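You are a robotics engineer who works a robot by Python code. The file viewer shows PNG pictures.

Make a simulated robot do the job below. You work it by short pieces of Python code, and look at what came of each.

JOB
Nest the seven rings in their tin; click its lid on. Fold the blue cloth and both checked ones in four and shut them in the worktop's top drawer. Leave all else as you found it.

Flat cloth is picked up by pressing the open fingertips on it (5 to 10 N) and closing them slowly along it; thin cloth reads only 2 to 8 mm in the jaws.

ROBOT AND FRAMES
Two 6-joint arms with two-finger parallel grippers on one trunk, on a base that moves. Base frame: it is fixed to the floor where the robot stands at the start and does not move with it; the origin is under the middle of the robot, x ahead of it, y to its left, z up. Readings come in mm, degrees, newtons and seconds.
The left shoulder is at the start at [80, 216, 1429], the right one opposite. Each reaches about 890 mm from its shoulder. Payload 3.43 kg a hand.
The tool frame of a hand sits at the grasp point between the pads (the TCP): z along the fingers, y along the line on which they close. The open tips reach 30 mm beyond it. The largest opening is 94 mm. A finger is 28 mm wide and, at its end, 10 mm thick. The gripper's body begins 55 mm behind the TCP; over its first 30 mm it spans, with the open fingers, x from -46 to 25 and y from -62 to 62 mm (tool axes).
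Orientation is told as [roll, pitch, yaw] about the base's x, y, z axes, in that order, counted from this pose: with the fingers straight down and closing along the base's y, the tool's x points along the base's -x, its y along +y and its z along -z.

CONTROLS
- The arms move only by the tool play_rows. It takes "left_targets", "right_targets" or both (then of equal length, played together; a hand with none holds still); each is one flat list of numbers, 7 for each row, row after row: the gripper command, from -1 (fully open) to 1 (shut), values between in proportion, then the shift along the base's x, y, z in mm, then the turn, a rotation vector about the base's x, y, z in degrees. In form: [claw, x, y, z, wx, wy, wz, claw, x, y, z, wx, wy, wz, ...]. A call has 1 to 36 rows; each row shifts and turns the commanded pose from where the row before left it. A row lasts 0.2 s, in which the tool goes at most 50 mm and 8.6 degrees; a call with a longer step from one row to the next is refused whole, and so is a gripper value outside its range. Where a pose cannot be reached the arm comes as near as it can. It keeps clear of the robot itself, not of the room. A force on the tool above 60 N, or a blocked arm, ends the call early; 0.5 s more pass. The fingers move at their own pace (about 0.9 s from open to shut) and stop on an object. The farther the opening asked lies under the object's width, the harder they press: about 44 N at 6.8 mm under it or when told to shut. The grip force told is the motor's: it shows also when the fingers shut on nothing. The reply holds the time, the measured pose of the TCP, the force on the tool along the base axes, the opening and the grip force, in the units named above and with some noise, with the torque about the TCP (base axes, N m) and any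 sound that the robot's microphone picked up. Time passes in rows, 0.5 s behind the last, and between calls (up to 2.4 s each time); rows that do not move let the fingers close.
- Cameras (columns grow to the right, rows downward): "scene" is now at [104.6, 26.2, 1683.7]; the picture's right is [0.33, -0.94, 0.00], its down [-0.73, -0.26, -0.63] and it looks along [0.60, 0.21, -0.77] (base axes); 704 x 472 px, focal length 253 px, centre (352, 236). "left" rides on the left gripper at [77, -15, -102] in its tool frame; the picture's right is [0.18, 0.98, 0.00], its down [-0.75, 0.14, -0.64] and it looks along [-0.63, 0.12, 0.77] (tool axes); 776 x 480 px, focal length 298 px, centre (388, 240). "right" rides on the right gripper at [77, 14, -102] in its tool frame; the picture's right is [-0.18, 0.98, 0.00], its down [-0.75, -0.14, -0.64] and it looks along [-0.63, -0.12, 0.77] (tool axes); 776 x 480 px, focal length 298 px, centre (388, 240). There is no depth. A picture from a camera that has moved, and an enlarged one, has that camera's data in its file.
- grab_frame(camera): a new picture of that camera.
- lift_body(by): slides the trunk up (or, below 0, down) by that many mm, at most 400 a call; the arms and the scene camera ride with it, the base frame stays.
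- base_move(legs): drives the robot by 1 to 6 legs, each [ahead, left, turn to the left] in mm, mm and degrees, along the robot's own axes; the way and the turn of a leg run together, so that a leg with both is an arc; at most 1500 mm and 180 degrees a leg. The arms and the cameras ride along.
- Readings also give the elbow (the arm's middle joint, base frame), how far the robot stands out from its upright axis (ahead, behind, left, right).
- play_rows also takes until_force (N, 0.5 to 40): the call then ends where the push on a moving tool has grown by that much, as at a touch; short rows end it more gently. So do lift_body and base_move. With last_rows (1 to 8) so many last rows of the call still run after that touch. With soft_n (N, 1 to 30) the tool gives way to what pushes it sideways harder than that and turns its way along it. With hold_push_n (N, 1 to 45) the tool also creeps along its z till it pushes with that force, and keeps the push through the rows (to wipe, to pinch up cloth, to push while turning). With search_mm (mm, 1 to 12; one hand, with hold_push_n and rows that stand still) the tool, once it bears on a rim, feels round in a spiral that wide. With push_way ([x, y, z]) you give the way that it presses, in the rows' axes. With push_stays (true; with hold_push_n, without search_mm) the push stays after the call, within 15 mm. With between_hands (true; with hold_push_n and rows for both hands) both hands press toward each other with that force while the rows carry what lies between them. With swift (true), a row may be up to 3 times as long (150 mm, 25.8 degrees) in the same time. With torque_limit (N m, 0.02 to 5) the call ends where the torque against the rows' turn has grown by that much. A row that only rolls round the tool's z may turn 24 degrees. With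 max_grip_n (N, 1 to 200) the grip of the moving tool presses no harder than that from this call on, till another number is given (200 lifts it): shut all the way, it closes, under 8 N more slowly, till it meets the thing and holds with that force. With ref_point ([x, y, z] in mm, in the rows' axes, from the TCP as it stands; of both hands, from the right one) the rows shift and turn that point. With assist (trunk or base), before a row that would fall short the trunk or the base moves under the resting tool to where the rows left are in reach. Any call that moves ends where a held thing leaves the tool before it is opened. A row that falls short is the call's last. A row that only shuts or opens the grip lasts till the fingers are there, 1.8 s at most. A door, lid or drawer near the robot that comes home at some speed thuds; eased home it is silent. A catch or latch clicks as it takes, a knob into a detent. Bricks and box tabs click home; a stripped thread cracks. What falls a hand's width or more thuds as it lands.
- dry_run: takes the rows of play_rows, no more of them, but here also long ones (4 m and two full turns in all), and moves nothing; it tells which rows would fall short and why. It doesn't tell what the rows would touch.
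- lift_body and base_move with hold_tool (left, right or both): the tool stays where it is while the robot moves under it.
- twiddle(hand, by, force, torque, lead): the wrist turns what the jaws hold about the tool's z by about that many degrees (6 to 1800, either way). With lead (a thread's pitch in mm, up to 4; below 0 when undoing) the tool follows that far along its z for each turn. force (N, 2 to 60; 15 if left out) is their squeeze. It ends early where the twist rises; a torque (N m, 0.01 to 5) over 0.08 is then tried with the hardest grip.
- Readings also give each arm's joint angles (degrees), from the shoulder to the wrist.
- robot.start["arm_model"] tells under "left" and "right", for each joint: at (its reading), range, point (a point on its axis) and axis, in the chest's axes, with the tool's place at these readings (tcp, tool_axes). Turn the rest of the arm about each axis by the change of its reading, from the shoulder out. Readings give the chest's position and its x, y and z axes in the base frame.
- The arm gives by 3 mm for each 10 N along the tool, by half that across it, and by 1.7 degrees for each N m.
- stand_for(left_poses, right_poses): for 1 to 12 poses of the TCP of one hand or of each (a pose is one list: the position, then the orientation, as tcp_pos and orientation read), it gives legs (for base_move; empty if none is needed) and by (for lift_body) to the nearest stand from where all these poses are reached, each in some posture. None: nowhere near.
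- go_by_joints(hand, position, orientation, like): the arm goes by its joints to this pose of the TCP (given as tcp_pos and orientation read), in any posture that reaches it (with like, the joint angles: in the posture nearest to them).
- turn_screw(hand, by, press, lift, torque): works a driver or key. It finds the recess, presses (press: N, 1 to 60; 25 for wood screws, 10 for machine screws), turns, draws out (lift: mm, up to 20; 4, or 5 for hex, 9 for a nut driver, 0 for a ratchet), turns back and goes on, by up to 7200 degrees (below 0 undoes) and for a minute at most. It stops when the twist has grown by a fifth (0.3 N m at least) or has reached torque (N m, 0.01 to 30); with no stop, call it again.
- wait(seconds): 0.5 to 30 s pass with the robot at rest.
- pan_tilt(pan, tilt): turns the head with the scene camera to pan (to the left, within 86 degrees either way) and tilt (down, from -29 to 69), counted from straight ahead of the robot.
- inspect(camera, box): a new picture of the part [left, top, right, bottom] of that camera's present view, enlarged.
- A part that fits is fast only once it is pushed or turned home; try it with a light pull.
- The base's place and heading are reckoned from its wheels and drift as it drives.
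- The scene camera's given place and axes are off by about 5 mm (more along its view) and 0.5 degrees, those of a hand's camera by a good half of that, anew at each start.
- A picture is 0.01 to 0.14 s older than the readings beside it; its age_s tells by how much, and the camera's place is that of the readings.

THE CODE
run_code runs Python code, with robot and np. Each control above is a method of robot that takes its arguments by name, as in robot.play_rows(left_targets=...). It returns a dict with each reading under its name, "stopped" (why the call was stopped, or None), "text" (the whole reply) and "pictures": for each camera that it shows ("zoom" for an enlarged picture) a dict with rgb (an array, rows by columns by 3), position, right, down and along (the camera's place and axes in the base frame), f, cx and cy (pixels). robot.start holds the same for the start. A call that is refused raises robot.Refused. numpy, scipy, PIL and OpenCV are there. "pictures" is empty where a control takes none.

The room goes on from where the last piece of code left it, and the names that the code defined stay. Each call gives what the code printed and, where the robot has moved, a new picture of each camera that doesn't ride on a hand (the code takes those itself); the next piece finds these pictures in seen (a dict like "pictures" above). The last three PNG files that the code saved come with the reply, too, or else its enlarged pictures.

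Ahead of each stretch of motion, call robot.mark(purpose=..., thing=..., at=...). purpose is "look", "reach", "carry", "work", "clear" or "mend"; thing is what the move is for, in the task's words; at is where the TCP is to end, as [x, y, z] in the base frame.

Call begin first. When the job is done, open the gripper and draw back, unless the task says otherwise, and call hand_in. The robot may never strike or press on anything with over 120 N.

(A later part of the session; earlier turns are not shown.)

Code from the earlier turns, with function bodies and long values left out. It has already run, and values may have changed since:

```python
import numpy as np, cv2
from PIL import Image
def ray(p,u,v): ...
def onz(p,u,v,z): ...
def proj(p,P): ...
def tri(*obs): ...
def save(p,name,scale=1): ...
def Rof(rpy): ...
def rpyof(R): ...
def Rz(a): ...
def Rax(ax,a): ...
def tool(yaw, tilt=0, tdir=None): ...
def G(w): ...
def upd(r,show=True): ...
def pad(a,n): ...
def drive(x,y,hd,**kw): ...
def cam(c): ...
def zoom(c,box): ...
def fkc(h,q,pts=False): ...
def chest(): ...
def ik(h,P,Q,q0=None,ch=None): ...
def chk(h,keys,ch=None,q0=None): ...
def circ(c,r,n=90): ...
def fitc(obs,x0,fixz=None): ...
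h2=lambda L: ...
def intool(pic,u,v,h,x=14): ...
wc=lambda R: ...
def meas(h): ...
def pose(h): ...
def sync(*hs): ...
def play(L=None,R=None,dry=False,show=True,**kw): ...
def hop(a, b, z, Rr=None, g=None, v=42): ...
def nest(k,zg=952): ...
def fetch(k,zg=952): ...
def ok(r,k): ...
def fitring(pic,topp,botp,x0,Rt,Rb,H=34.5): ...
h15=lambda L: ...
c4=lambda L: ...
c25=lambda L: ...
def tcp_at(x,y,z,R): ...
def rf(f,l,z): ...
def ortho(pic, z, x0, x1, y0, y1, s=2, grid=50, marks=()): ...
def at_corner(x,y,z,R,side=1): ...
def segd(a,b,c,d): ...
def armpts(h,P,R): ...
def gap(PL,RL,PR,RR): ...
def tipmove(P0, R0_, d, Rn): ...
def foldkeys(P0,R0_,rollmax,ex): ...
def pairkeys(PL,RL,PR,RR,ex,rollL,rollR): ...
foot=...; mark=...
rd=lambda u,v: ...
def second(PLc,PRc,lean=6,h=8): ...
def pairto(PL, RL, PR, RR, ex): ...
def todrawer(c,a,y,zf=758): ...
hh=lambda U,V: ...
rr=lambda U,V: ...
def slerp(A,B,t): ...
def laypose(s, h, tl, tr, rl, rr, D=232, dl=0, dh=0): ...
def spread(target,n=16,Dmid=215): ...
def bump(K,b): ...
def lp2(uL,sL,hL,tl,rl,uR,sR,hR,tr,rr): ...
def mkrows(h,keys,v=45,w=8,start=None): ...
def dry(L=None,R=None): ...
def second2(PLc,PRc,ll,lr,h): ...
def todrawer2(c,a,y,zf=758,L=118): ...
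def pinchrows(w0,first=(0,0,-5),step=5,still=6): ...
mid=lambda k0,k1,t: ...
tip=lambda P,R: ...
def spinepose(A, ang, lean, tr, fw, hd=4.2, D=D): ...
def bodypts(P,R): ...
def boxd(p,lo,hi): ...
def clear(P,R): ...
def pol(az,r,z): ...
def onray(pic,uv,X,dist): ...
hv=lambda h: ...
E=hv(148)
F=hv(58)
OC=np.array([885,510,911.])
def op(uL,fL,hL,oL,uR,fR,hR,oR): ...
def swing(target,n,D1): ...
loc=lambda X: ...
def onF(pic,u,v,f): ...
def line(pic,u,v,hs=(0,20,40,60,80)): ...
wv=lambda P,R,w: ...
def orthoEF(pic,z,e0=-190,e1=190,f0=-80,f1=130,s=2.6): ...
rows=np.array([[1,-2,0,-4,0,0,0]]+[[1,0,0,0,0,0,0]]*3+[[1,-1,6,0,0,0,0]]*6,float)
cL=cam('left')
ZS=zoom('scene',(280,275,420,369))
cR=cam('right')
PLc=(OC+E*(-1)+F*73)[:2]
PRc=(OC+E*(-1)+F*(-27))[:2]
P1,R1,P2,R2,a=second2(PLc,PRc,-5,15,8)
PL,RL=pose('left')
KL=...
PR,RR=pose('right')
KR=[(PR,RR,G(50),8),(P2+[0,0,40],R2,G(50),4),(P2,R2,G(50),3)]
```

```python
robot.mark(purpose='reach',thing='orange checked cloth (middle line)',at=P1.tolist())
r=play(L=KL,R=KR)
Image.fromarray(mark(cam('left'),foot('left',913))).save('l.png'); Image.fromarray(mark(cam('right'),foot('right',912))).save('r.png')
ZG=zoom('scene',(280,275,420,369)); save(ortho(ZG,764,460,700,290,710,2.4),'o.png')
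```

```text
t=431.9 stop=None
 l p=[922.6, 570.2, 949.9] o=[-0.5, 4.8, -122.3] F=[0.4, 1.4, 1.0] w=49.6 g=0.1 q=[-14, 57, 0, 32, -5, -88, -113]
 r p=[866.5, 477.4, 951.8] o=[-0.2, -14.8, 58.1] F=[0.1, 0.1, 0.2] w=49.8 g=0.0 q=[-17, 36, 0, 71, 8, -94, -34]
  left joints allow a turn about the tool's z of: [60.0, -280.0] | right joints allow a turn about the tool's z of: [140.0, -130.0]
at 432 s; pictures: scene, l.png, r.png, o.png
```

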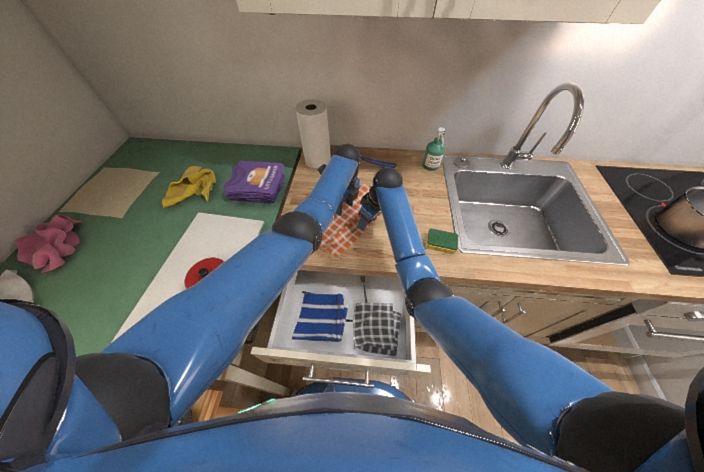

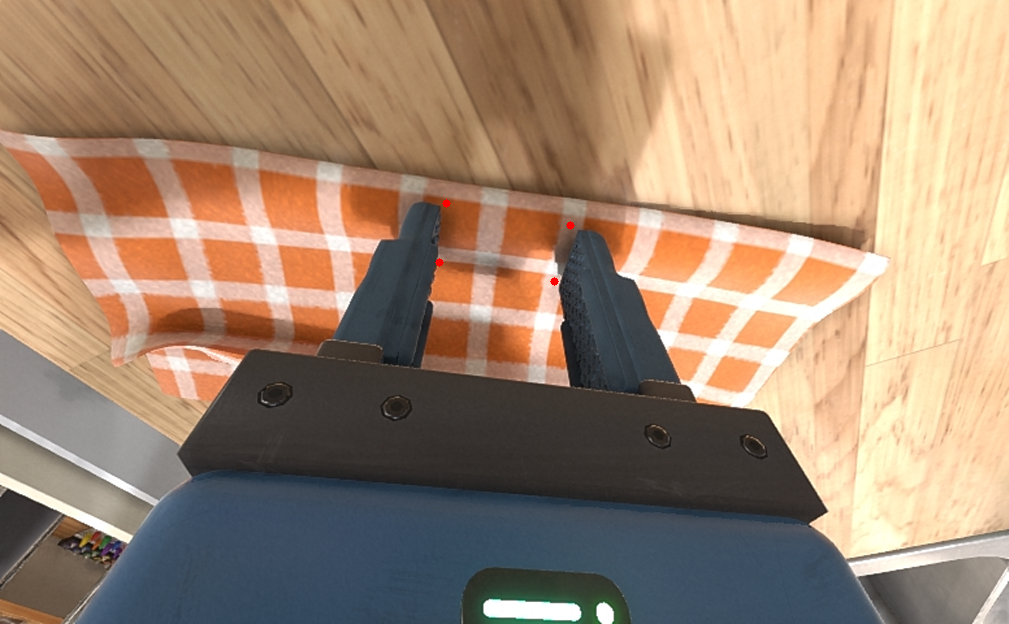

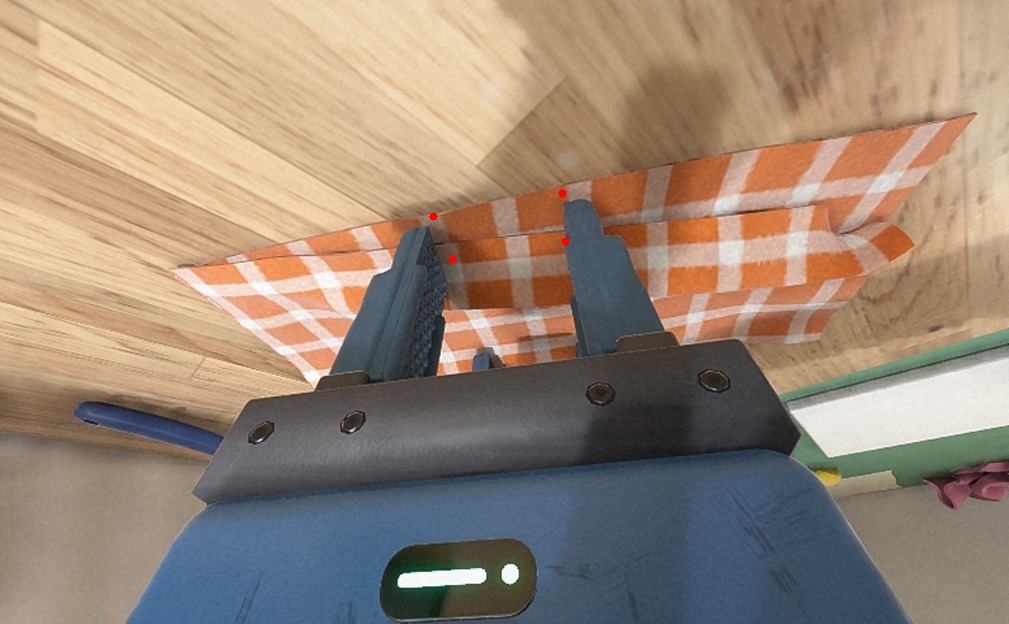

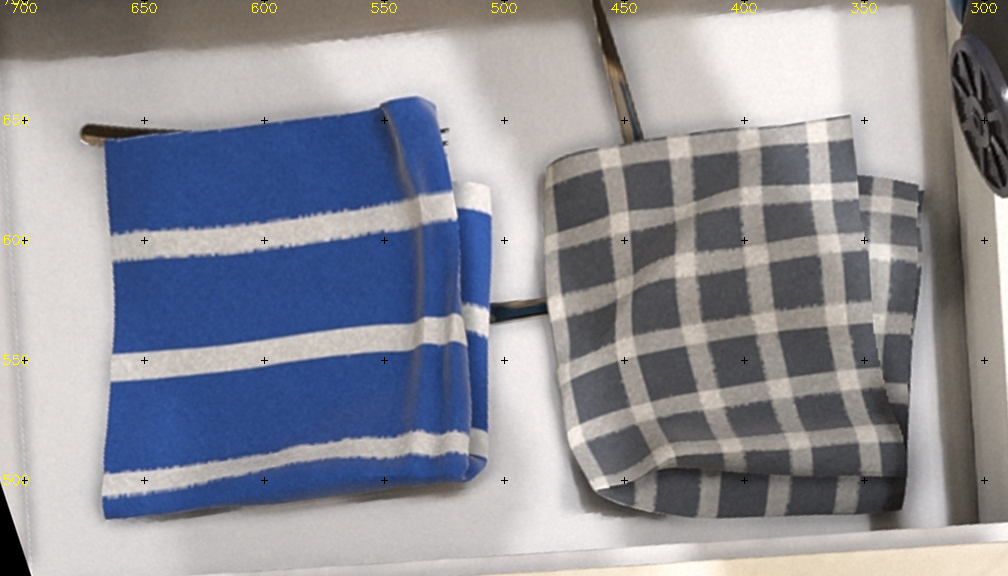

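```python
robot.mark(purpose='work',thing='orange checked cloth (second fold)',at=(P1+[0,0,-7]).tolist())
fl=F*3+[0,0,-5]; fr=F*6+[0,0,-5]
r=play(L=pinchrows(50,first=tuple(fl),still=5),R=pinchrows(50,first=tuple(fr),still=5),hold_push_n=10,push_way=[0,0,-1])
save(cam('left'),'l.png'); save(cam('right'),'r.png'); save(zoom('right',(310,110,450,210)),'r2.png')
```

```text
t=437.9 stop=stopped in row 13 (left hand): the held thing left the tool; the commanded pose is now the measured one
 l p=[926.7, 571.8, 943.6] o=[-0.3, 4.4, -121.8] F=[-0.4, 0.9, 3.5] w=13.4 g=0.5 q=[-14, 60, 0, 26, -4, -84, -113]
 r p=[870.8, 483.4, 944.5] o=[-0.1, -15.0, 58.2] F=[-1.0, -0.3, 3.3] w=14.3 g=1.1 q=[-17, 37, 0, 68, 9, -92, -34]
  left joints allow a turn about the tool's z of: [60.0, -280.0] | right joints allow a turn about the tool's z of: [140.0, -130.0] | stopped in row 13 (left hand): the held thing left the tool; the commanded pose is now the measured one
at 438 s; pictures: scene, l.png, r.png, r2.png
```

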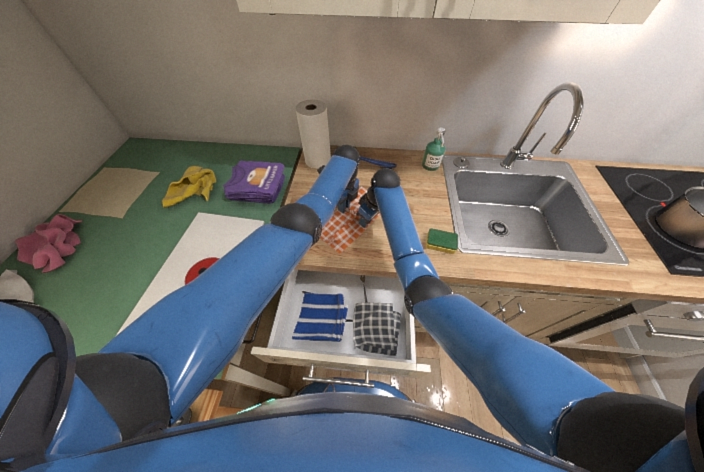

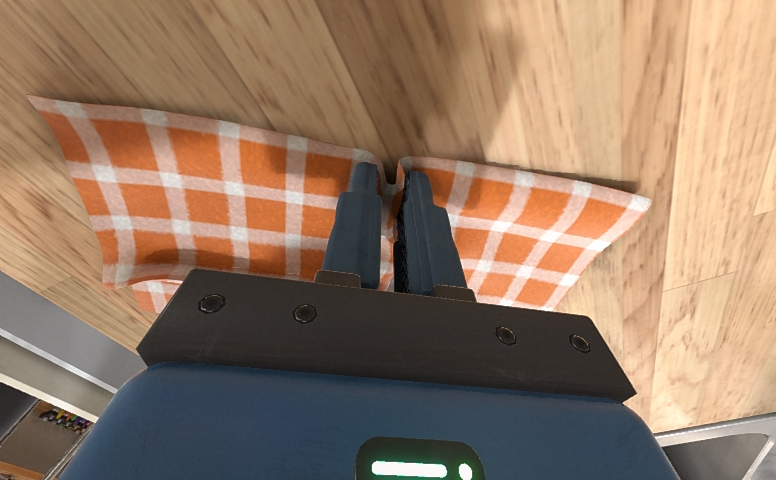

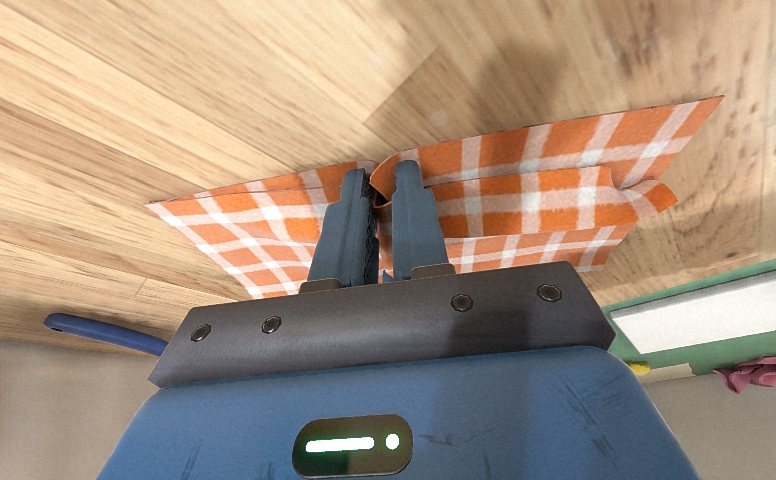

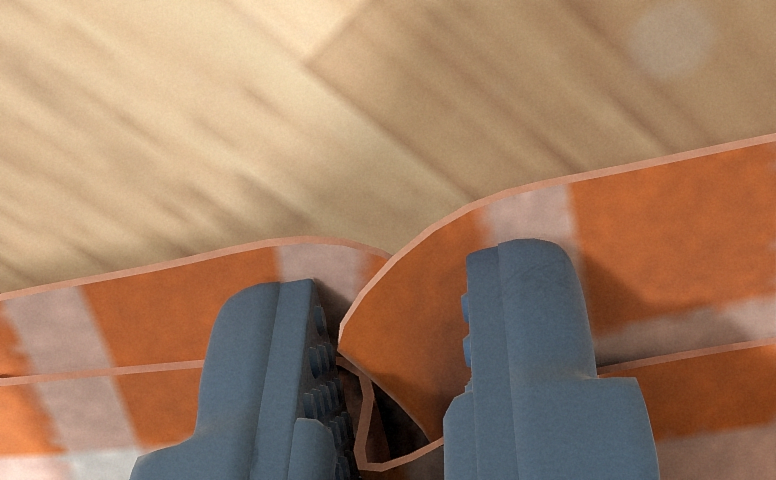

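```python
rows=np.array([[1,0,0,0,0,0,0]]*4,float)
r=play(L=rows,R=rows,hold_push_n=8,push_way=[0,0,-1])
save(zoom('left',(320,120,470,220)),'l.png'); save(zoom('right',(310,110,450,210)),'r2.png')
sync(); PL,RL=meas('left'); PR,RR=meas('right')
def todrawer3(c,a,y,zf,L):
    dx=-(y-600)*.073
    return [([c[0],c[1],930],a,0,1),([c[0]-3,c[1],975],a+2,3,2),([c[0]-15,c[1],1035],a+8,12,2),([c[0]-45,c[1]+(y-c[1])*.25,1068],a+16,24,2),([740+dx,c[1]+(y-c[1])*.8,1075],0,33,3),([665+dx,y+3,1055],4.2,33,2),([650+dx,y+4,995],4.2,27,2),([648+dx,y+4,zf+L+20],4.2,24,2),
       ([628+dx,y+2,zf+L-4],4.2,20,1),([575+dx,y-1,zf+86],4.2,10,2),([537+dx,y-4,zf+44],4.2,3,2),([517+dx,y-5,zf+16],4.2,0,2)]
KLd,KRd=pairto(PL,RL,PR,RR,todrawer3((PL+PR+30*RL[:,2]+30*RR[:,2])/2,a,585,770,135))
dry(KLd,KRd)
for kl,kr in zip(KLd,KRd): print(np.round(kl[0]),np.round(kr[0]),gap(kl[0],kl[1],kr[0],kr[1])[::2],list(clear(kl[0],kl[1]).values()),list(clear(kr[0],kr[1]).values()))
```

```text
t=443.9 stop=None
 l p=[925.9, 571.7, 943.3] o=[0.0, 4.3, -121.8] F=[-1.1, 0.1, 7.7] w=4.8 g=6.7 q=[-14, 60, 0, 25, -4, -83, -113]
 r p=[869.7, 483.5, 944.4] o=[-0.1, -15.2, 58.2] F=[-0.5, 1.7, 8.1] w=6.6 g=35.6 q=[-17, 37, 0, 68, 9, -92, -35]
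  left joints allow a turn about the tool's z of: [60.0, -280.0] | right joints allow a turn about the tool's z of: [140.0, -130.0]
every row is in reach
[926. 572. 959.] [870. 483. 960.] (104, 28, 21) [17, 426, 166, 244, 170] [16, 354, 236, 171, 169]
[ 920.  574. 1004.] [ 867.  483. 1005.] (104, 17, 14) [61, 435, 193, 265, 214] [61, 372, 259, 199, 214]
[ 899.  577. 1063.] [ 857.  482. 1064.] (104, 8, 8) [120, 436, 236, 304, 273] [119, 395, 296, 245, 272]
[ 857.  594. 1094.] [ 828.  493. 1095.] (104, 6, 8) [150, 409, 254, 340, 303] [150, 383, 310, 278, 303]
[ 725.  622. 1099.] [ 725.  517. 1100.] (104, 1, 8) [156, 315, 244, 372, 309] [155, 309, 293, 301, 308]
[ 647.  634. 1079.] [ 654.  530. 1080.] (137, 0, 8) [137, 256, 220, 371, 289] [137, 254, 267, 290, 288]
[ 635.  635. 1021.] [ 642.  531. 1022.] (104, 5, 13) [84, 208, 163, 336, 230] [84, 206, 220, 242, 229]
[634. 635. 951.] [641. 531. 952.] (104, 16, 23) [23, 158, 100, 294, 160] [22, 157, 177, 184, 160]
[616. 633. 928.] [623. 529. 929.] (104, 15, 23) [35, 134, 82, 283, 137] [35, 132, 167, 168, 136]
[568. 631. 884.] [575. 526. 886.] (104, 12, 22) [63, 82, 57, 266, 94] [61, 79, 155, 142, 93]
[533. 628. 843.] [541. 524. 844.] (104, 13, 24) [80, 38, 54, 253, 53] [80, 35, 149, 119, 53]
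[515. 627. 815.] [522. 523. 816.] (104, 16, 27) [96, 12, 54, 248, 26] [96, 12, 134, 108, 25]
at 444 s; pictures: scene, l.png, r2.png
```

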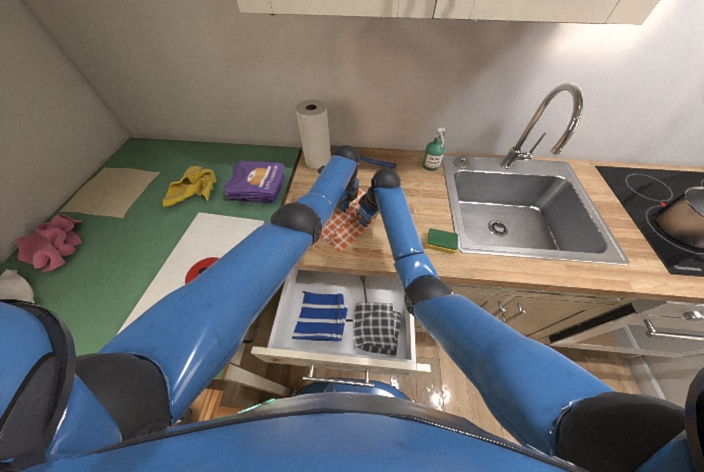

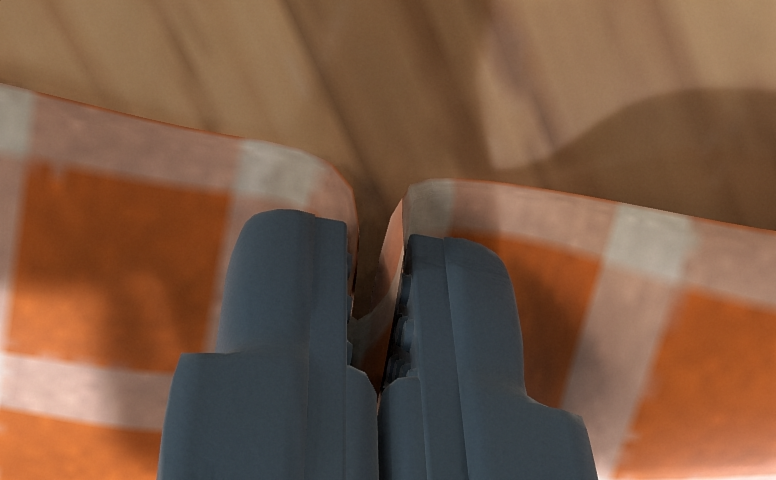

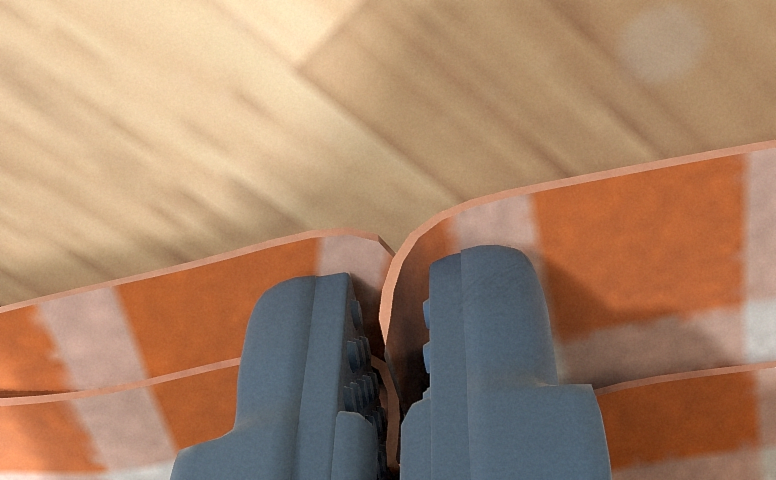

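```python
r=play(L=[(PL,RL,1,2)]+KLd[:4],R=[(PR,RR,1,2)]+KRd[:4])
save(zoom('left',(250,20,550,260)),'l.png'); save(zoom('right',(250,20,550,260)),'r.png'); save(zoom('scene',(305,165,405,255)),'z.png')
```

```text
t=446.8 stop=None
 l p=[857.0, 595.2, 1089.8] o=[23.8, 3.5, -103.7] F=[-1.0, -0.6, 1.2] w=4.6 g=6.2 q=[-11, 35, 0, 98, 0, -109, -99]
 r p=[828.7, 493.7, 1092.4] o=[-24.7, -13.2, 80.6] F=[-0.2, 0.5, 0.1] w=6.5 g=34.8 q=[-25, 33, 0, 101, -6, -107, -51]
  left joints allow a turn about the tool's z of: [70.0, -270.0] | right joints allow a turn about the tool's z of: [140.0, -120.0]
at 448 s; pictures: scene, l.png, r.png, z.png
```

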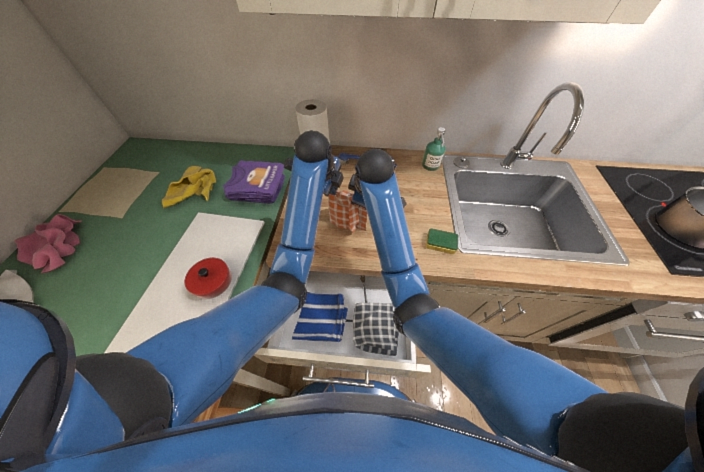

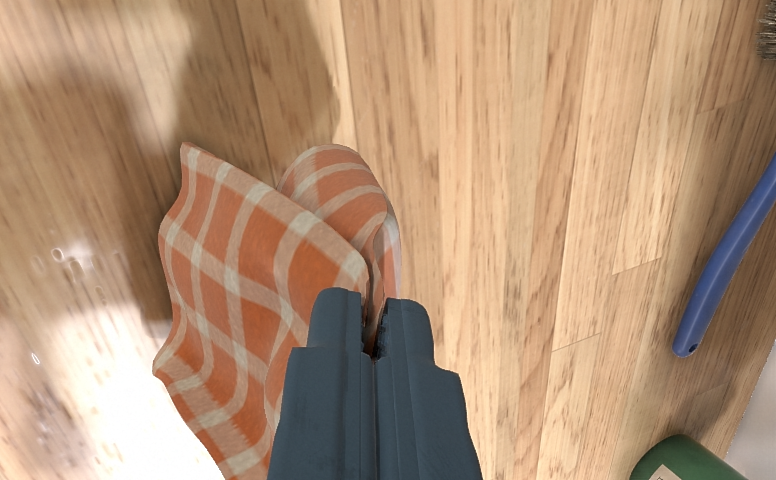

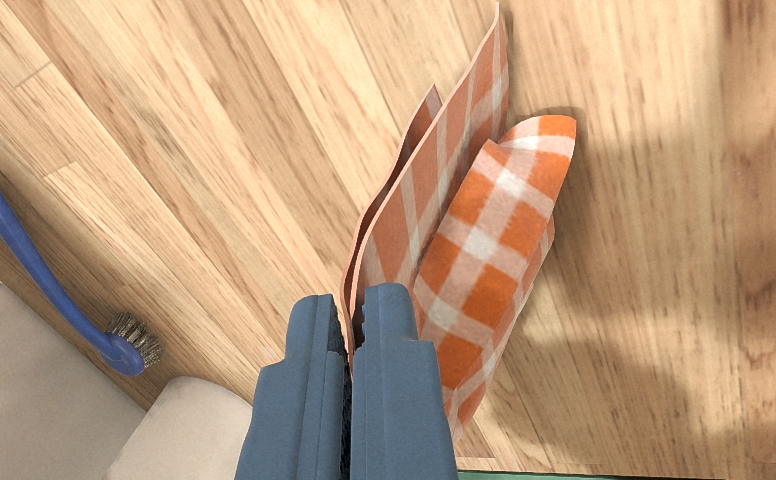

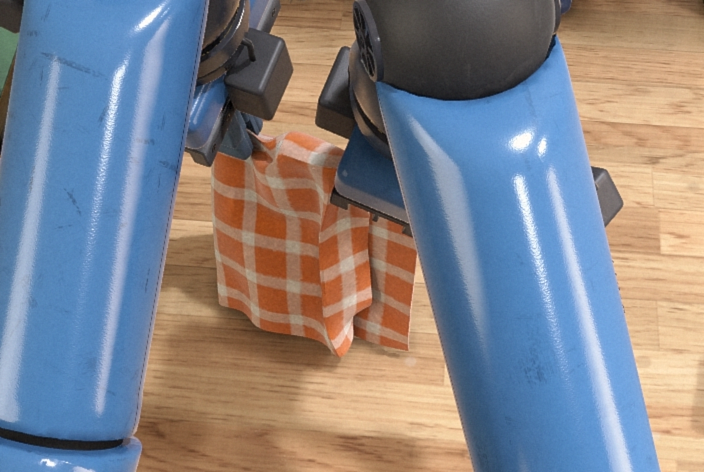

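```python
robot.mark(purpose='carry',thing='orange checked cloth',at=KLd[-1][0].tolist())
r=play(L=KLd[4:6],R=KRd[4:6])
ZL=zoom('left',(250,20,550,260)); ZR=zoom('right',(250,0,550,240)); ZS=zoom('scene',(285,225,385,325))
save(ZL,'l.png'); save(ZR,'r.png'); save(ZS,'z.png')
```

```text
t=449.3 stop=None
 l p=[647.0, 633.5, 1078.8] o=[33.2, 3.4, -82.9] F=[-1.7, 0.5, 1.3] w=4.6 g=6.3 q=[-15, 2, 0, 144, -13, -115, -83]
 r p=[654.9, 529.6, 1077.2] o=[-33.7, -12.1, 103.2] F=[-0.7, 1.7, 1.0] w=6.5 g=34.3 q=[-42, 12, 0, 130, -10, -107, -58]
  left joints allow a turn about the tool's z of: [90.0, -250.0] | right joints allow a turn about the tool's z of: [140.0, -110.0]
at 450 s; pictures: scene, l.png, r.png, z.png
```

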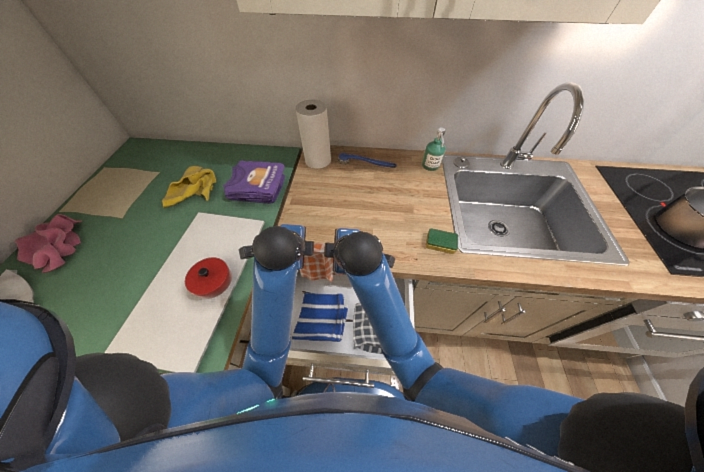

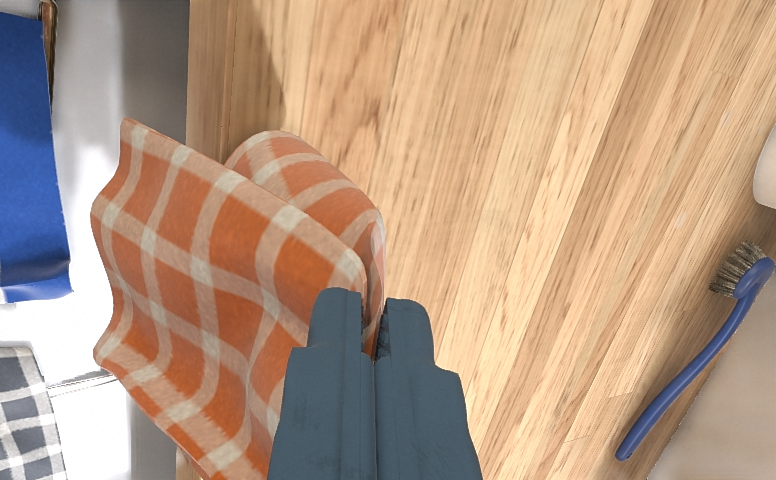

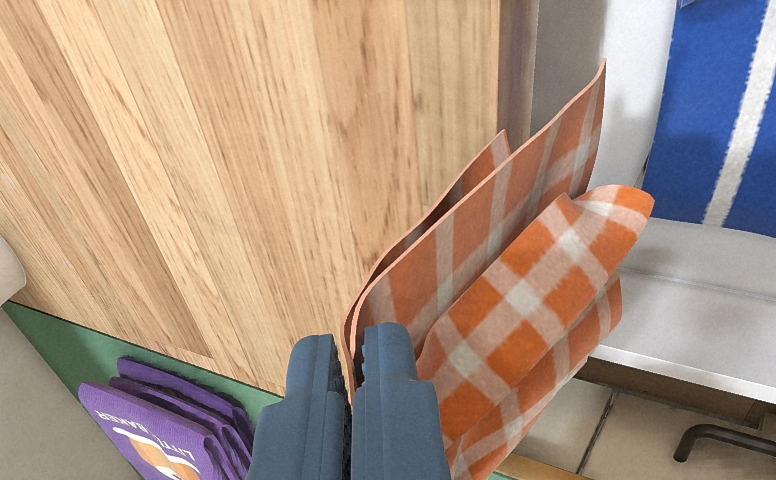

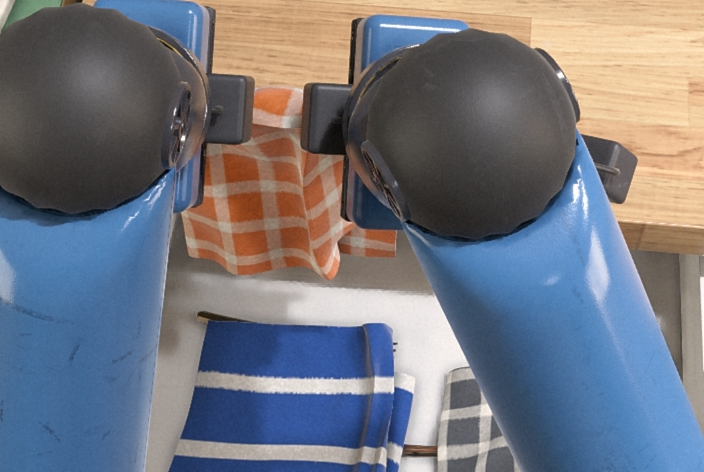

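```python
ZR2=zoom('right',(420,20,560,140)); save(ZR2,'r.png'); ZS2=zoom('scene',(303,255,343,287)); save(ZS2,'z.png'); ZL2=zoom('left',(240,130,340,260)); save(ZL2,'l.png')
print('tip',tri((ZR,655,205),(ZS,335,278)),tri((ZL,95,355),(ZS,335,278)))
print('K2',tri((ZR,605,59),(ZS,397,256)))
print('spine near',tri((ZL,122,120),(ZS,188,254)))
```

```text
tip (array([624.46882305, 556.772272  , 923.47355207]), [array([ 9.9, -5.3]), array([-2.1, -4.9])]) (array([634.11723353, 557.13379119, 904.45274963]), [array([-9.8, -2.9]), array([ 2.4, -6.2])])
K2 (array([656.37290763, 523.97877599, 900.76148722]), [array([11.7, -8.2]), array([-2.6, -5.6])])
spine near (array([641.44049788, 656.10797366, 897.56704385]), [array([-19., -10.]), array([ 4.9, -9.8])])
at 451 s; pictures: r.png, z.png, l.png
```

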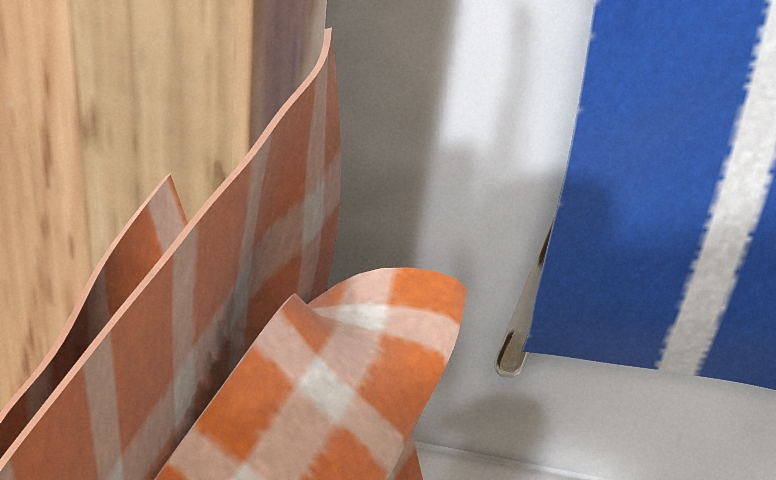

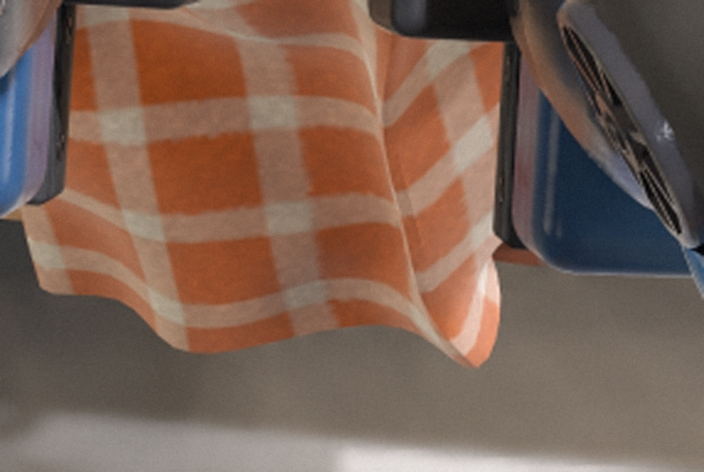

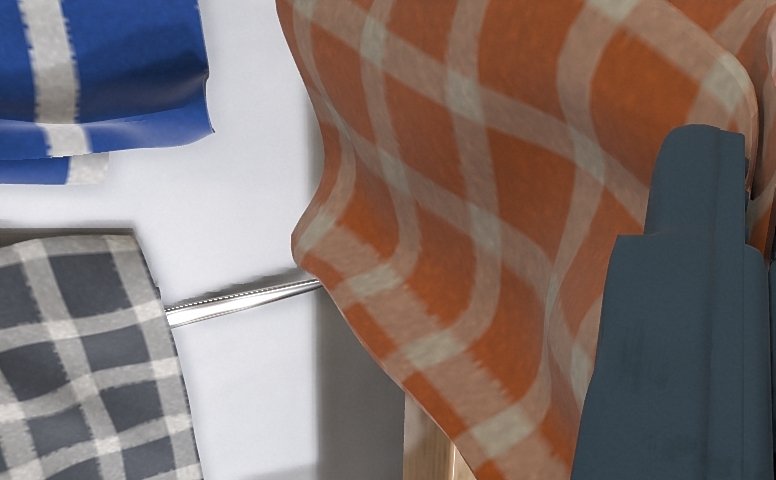

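```python
sync(); PL,RL=meas('left'); PR,RR=meas('right'); c=(PL+PR+30*RL[:,2]+30*RR[:,2])/2; print(c)
zf=770
# undo the present forward lean, so that pairto counts the lean from upright
Q0=Rax([np.sin(np.radians(4.2)),-np.cos(np.radians(4.2)),0],-33)
PL0=c+Q0@(PL-c); PR0=c+Q0@(PR-c)
ex=[([659,578,995],4.2,32,2),([660,576,zf+160],4.2,31,2),([640,578,zf+133],4.2,27,1),([590,582,zf+92],4.2,15,2),([545,587,zf+46],4.2,4,2),([516,590,zf+14],4.2,0,2)]
KLd,KRd=pairto(PL0,Q0@RL,PR0,Q0@RR,ex)
dry(KLd,KRd)
for kl,kr in zip(KLd,KRd): print(np.round(kl[0]),np.round(kr[0]),list(clear(kl[0],kl[1]).values()),list(clear(kr[0],kr[1]).values()))
```

```text
[ 666.51389086  587.75113694 1053.26856612]
every row is in reach
[ 640.  624. 1021.] [ 648.  520. 1019.] [82, 204, 167, 324, 230] [79, 202, 227, 232, 228]
[641. 622. 956.] [650. 518. 955.] [25, 158, 112, 282, 165] [22, 158, 190, 174, 163]
[623. 624. 930.] [631. 520. 929.] [25, 132, 90, 272, 139] [24, 131, 176, 157, 136]
[579. 628. 891.] [587. 524. 890.] [66, 88, 62, 265, 100] [60, 86, 159, 140, 97]
[539. 634. 846.] [547. 530. 845.] [74, 43, 49, 259, 56] [73, 41, 145, 124, 53]
[513. 637. 814.] [520. 533. 813.] [97, 11, 44, 258, 25] [96, 11, 123, 117, 22]
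at 451 s; pictures: scene
```

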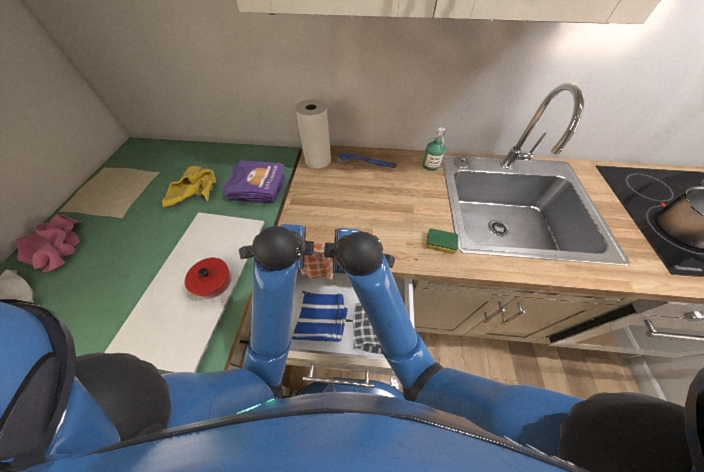

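```python
ex=[([647,582,1038],4.2,33,1),([647,578,985],4.2,32,2),([657,576,zf+162],4.2,31,2)]+ex[2:]
KLd,KRd=pairto(PL0,Q0@RL,PR0,Q0@RR,ex)
r=play(L=KLd[:3],R=KRd[:3])
save(cam('left'),'l.png'); save(cam('right'),'r.png'); save(zoom('scene',(275,250,395,365)),'z.png')
```

```text
t=452.4 stop=None
 l p=[637.4, 621.7, 957.1] o=[30.9, 3.2, -82.4] F=[-1.3, 0.5, 2.1] w=4.6 g=5.6 q=[-18, -11, 0, 132, -13, -92, -75]
 r p=[646.3, 518.4, 956.1] o=[-31.8, -12.1, 103.1] F=[-0.5, 0.5, 1.3] w=6.5 g=34.5 q=[-41, -1, 0, 120, -8, -87, -56]
  left joints allow a turn about the tool's z of: [90.0, -240.0] | right joints allow a turn about the tool's z of: [140.0, -110.0]
at 453 s; pictures: scene, l.png, r.png, z.png
```

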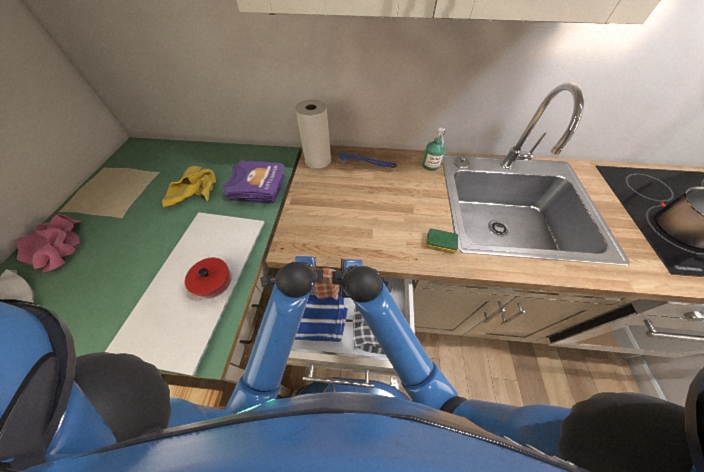

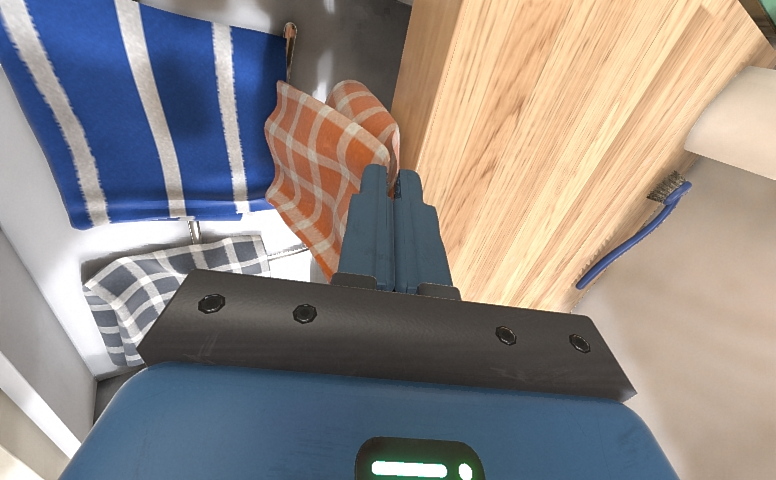

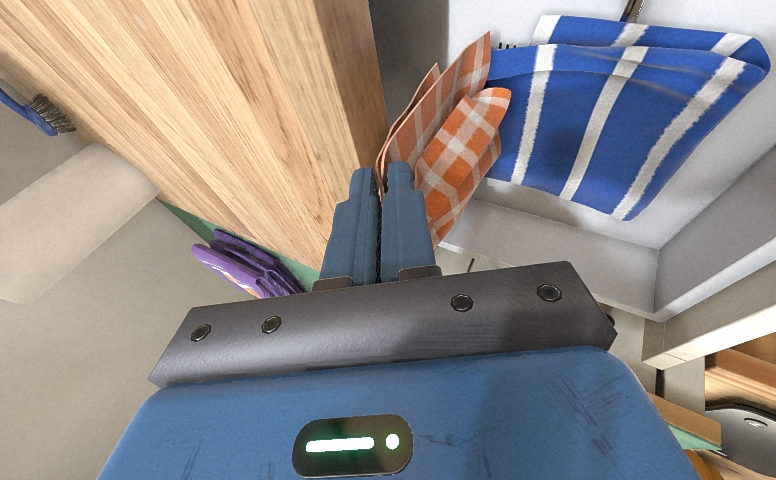

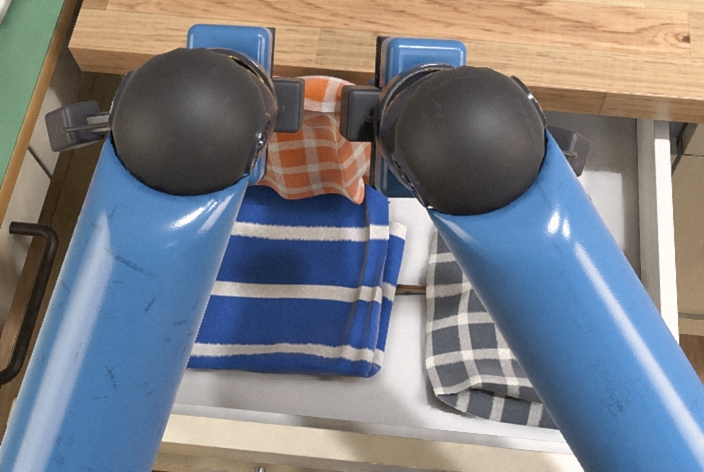

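```python
ex=[([645,577,921],4.2,28,1),([622,579,902],4.2,23,1),([583,582,866],4.2,13,2),([542,586,820],4.2,2,2),([515,589,793],4.2,-5,1),([501,591,786],4.2,-10,1)]
KLd,KRd=pairto(PL0,Q0@RL,PR0,Q0@RR,ex)
for kl,kr in zip(KLd,KRd): print(np.round(kl[0]),np.round(kr[0]),list(clear(kl[0],kl[1]).values()),list(clear(kr[0],kr[1]).values()))
r=play(L=KLd,R=KRd,dry=True)
if 'every row' in r['text']:
    r=play(L=KLd,R=KRd)
    save(cam('left'),'l.png'); save(cam('right'),'r.png'); save(zoom('scene',(275,270,395,375)),'z.png')
```

```text
[627. 623. 948.] [636. 519. 946.] [25, 146, 104, 280, 157] [23, 145, 185, 171, 154]
[607. 625. 930.] [615. 521. 929.] [43, 124, 88, 276, 139] [42, 123, 174, 161, 136]
[573. 628. 895.] [581. 525. 894.] [70, 89, 64, 267, 105] [64, 86, 159, 145, 102]
[537. 633. 850.] [545. 529. 849.] [74, 47, 49, 260, 61] [73, 44, 148, 126, 58]
[514. 636. 823.] [522. 532. 822.] [88, 22, 44, 259, 33] [88, 19, 127, 119, 30]
[503. 638. 816.] [510. 534. 814.] [93, 15, 41, 260, 25] [92, 12, 120, 119, 22]
8 rows: every row is in reach
t=455.5 stop=None
 l p=[503.3, 637.9, 815.6] o=[-10.1, 4.9, -85.5] F=[0.6, 1.3, 1.7] w=4.4 g=6.1 q=[-12, -15, 0, 114, -3, -110, -79]
 r p=[510.2, 534.9, 814.4] o=[10.4, -15.0, 92.6] F=[0.6, 1.0, -1.8] w=6.0 g=31.7 q=[-44, -2, 0, 100, 18, -94, -43]
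  left joints allow a turn about the tool's z of: [90.0, -250.0] | right joints allow a turn about the tool's z of: [140.0, -120.0]
at 456 s; pictures: scene, l.png, r.png, z.png
```

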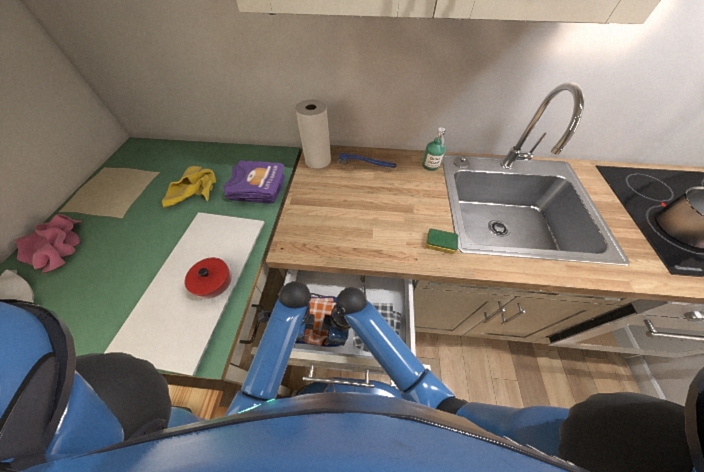

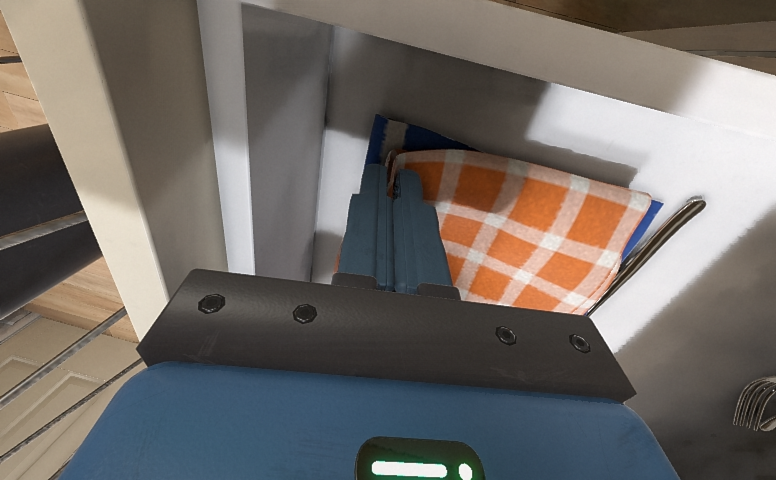

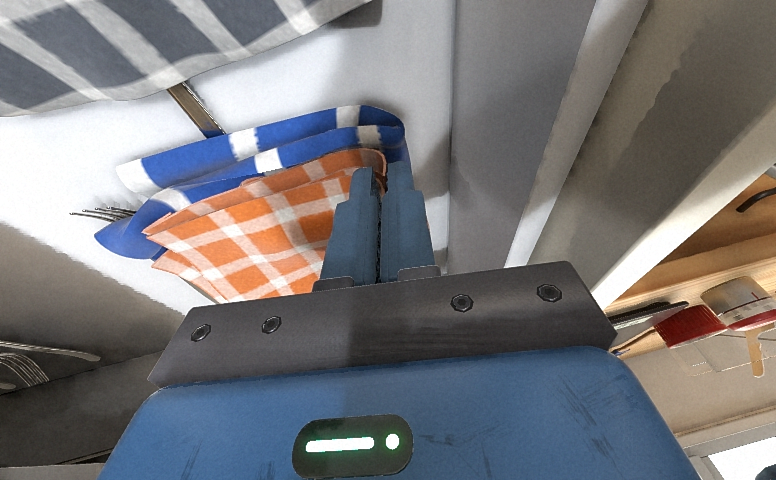

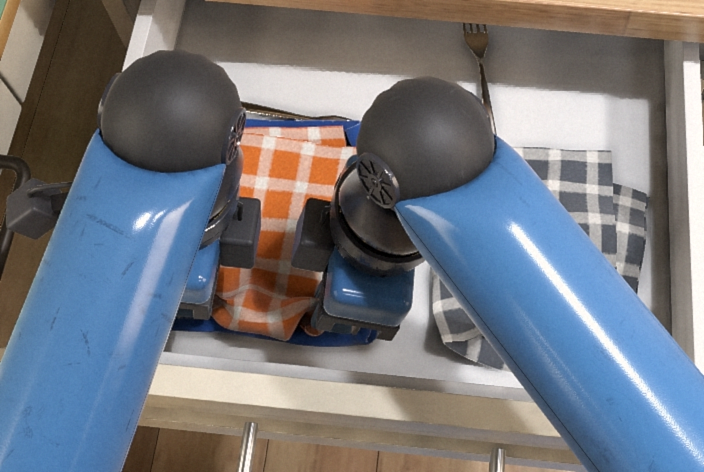

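```python
PL,RL=pose('left'); PR,RR=pose('right')
robot.mark(purpose='clear',thing='orange checked cloth',at=(PL+[30,30,150]).tolist())
Qf=lambda t:Rax([np.sin(np.radians(4.2)),-np.cos(np.radians(4.2)),0],t)
KL=[(PL+[-6,0,2],RL,G(28),3),(PL+[-6,0,14],RL,G(32),1),(PL+[-2,0,45],Qf(4)@RL,G(40),1),(PL+[25,25,150],Qf(24)@RL,G(50),3)]
KR=[(PR+[-6,0,2],RR,G(28),3),(PR+[-6,0,14],RR,G(32),1),(PR+[-2,0,45],Qf(4)@RR,G(40),1),(PR+[25,-45,150],Qf(24)@RR,G(50),3)]
r=play(L=KL,R=KR,dry=True)
r=play(L=KL,R=KR)
ZL=cam('left'); ZR=cam('right'); ZS=zoom('scene',(275,270,415,375))
save(ZL,'l.png'); save(ZR,'r.png'); save(ZS,'z.png')
```

```text
8 rows: every row is in reach
t=457.6 stop=None
 l p=[527.9, 663.1, 965.9] o=[14.2, 4.1, -83.6] F=[-0.8, 0.0, -0.4] w=50.3 g=0.1 q=[-8, -19, 0, 144, -7, -112, -84]
 r p=[534.8, 489.3, 965.0] o=[-14.2, -14.1, 98.9] F=[-0.2, 0.5, 0.4] w=50.0 g=0.1 q=[-46, -7, 0, 133, 1, -106, -46]
  left joints allow a turn about the tool's z of: [80.0, -250.0] | right joints allow a turn about the tool's z of: [210.0, -120.0]
at 458 s; pictures: scene, l.png, r.png, z.png
```

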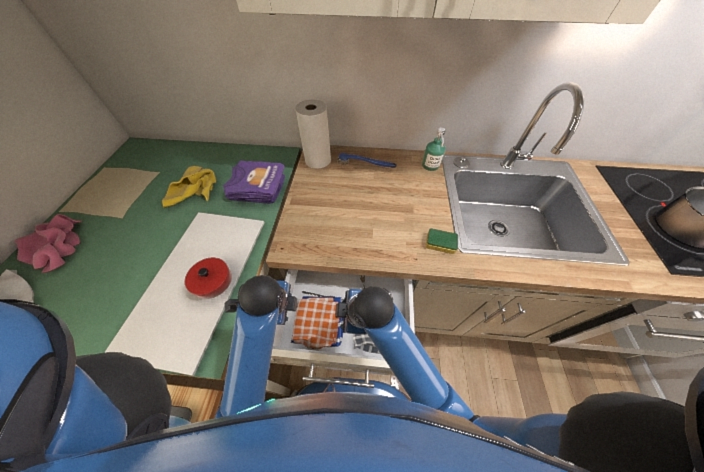

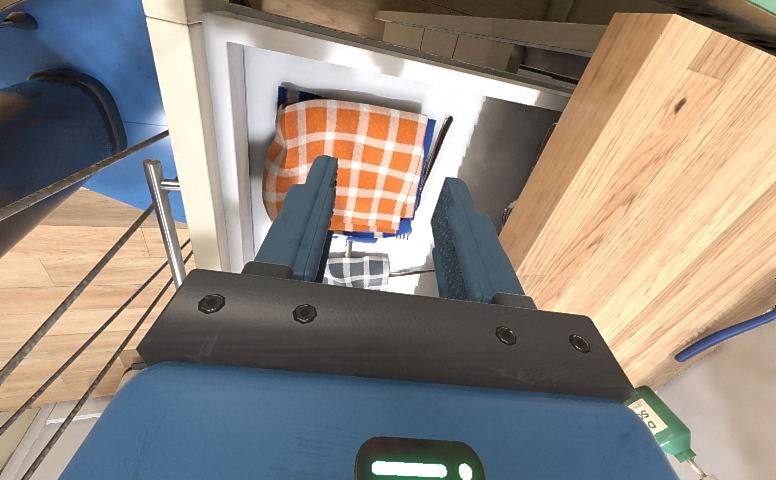

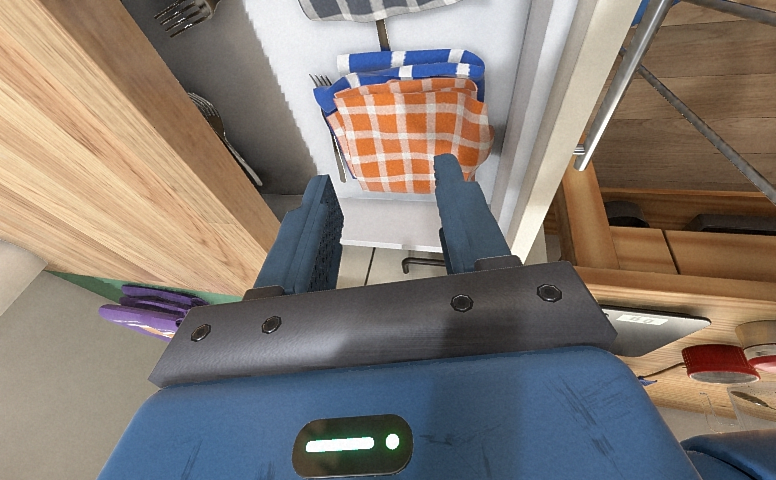

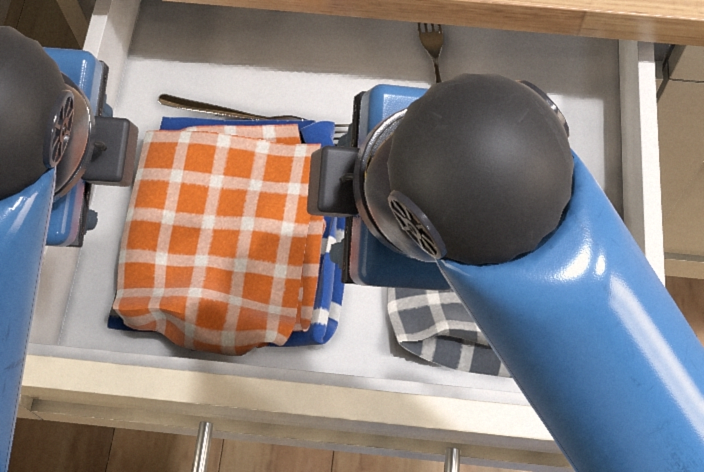

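```python
ZL2=zoom('left',(240,70,470,260)); ZR2=zoom('right',(295,35,515,205)); save(ZL2,'l.png'); save(ZR2,'r.png')
ZH=zoom('scene',(240,330,440,410)); save(ZH,'z.png')
```

```text
at 458 s; pictures: l.png, r.png, z.png
```

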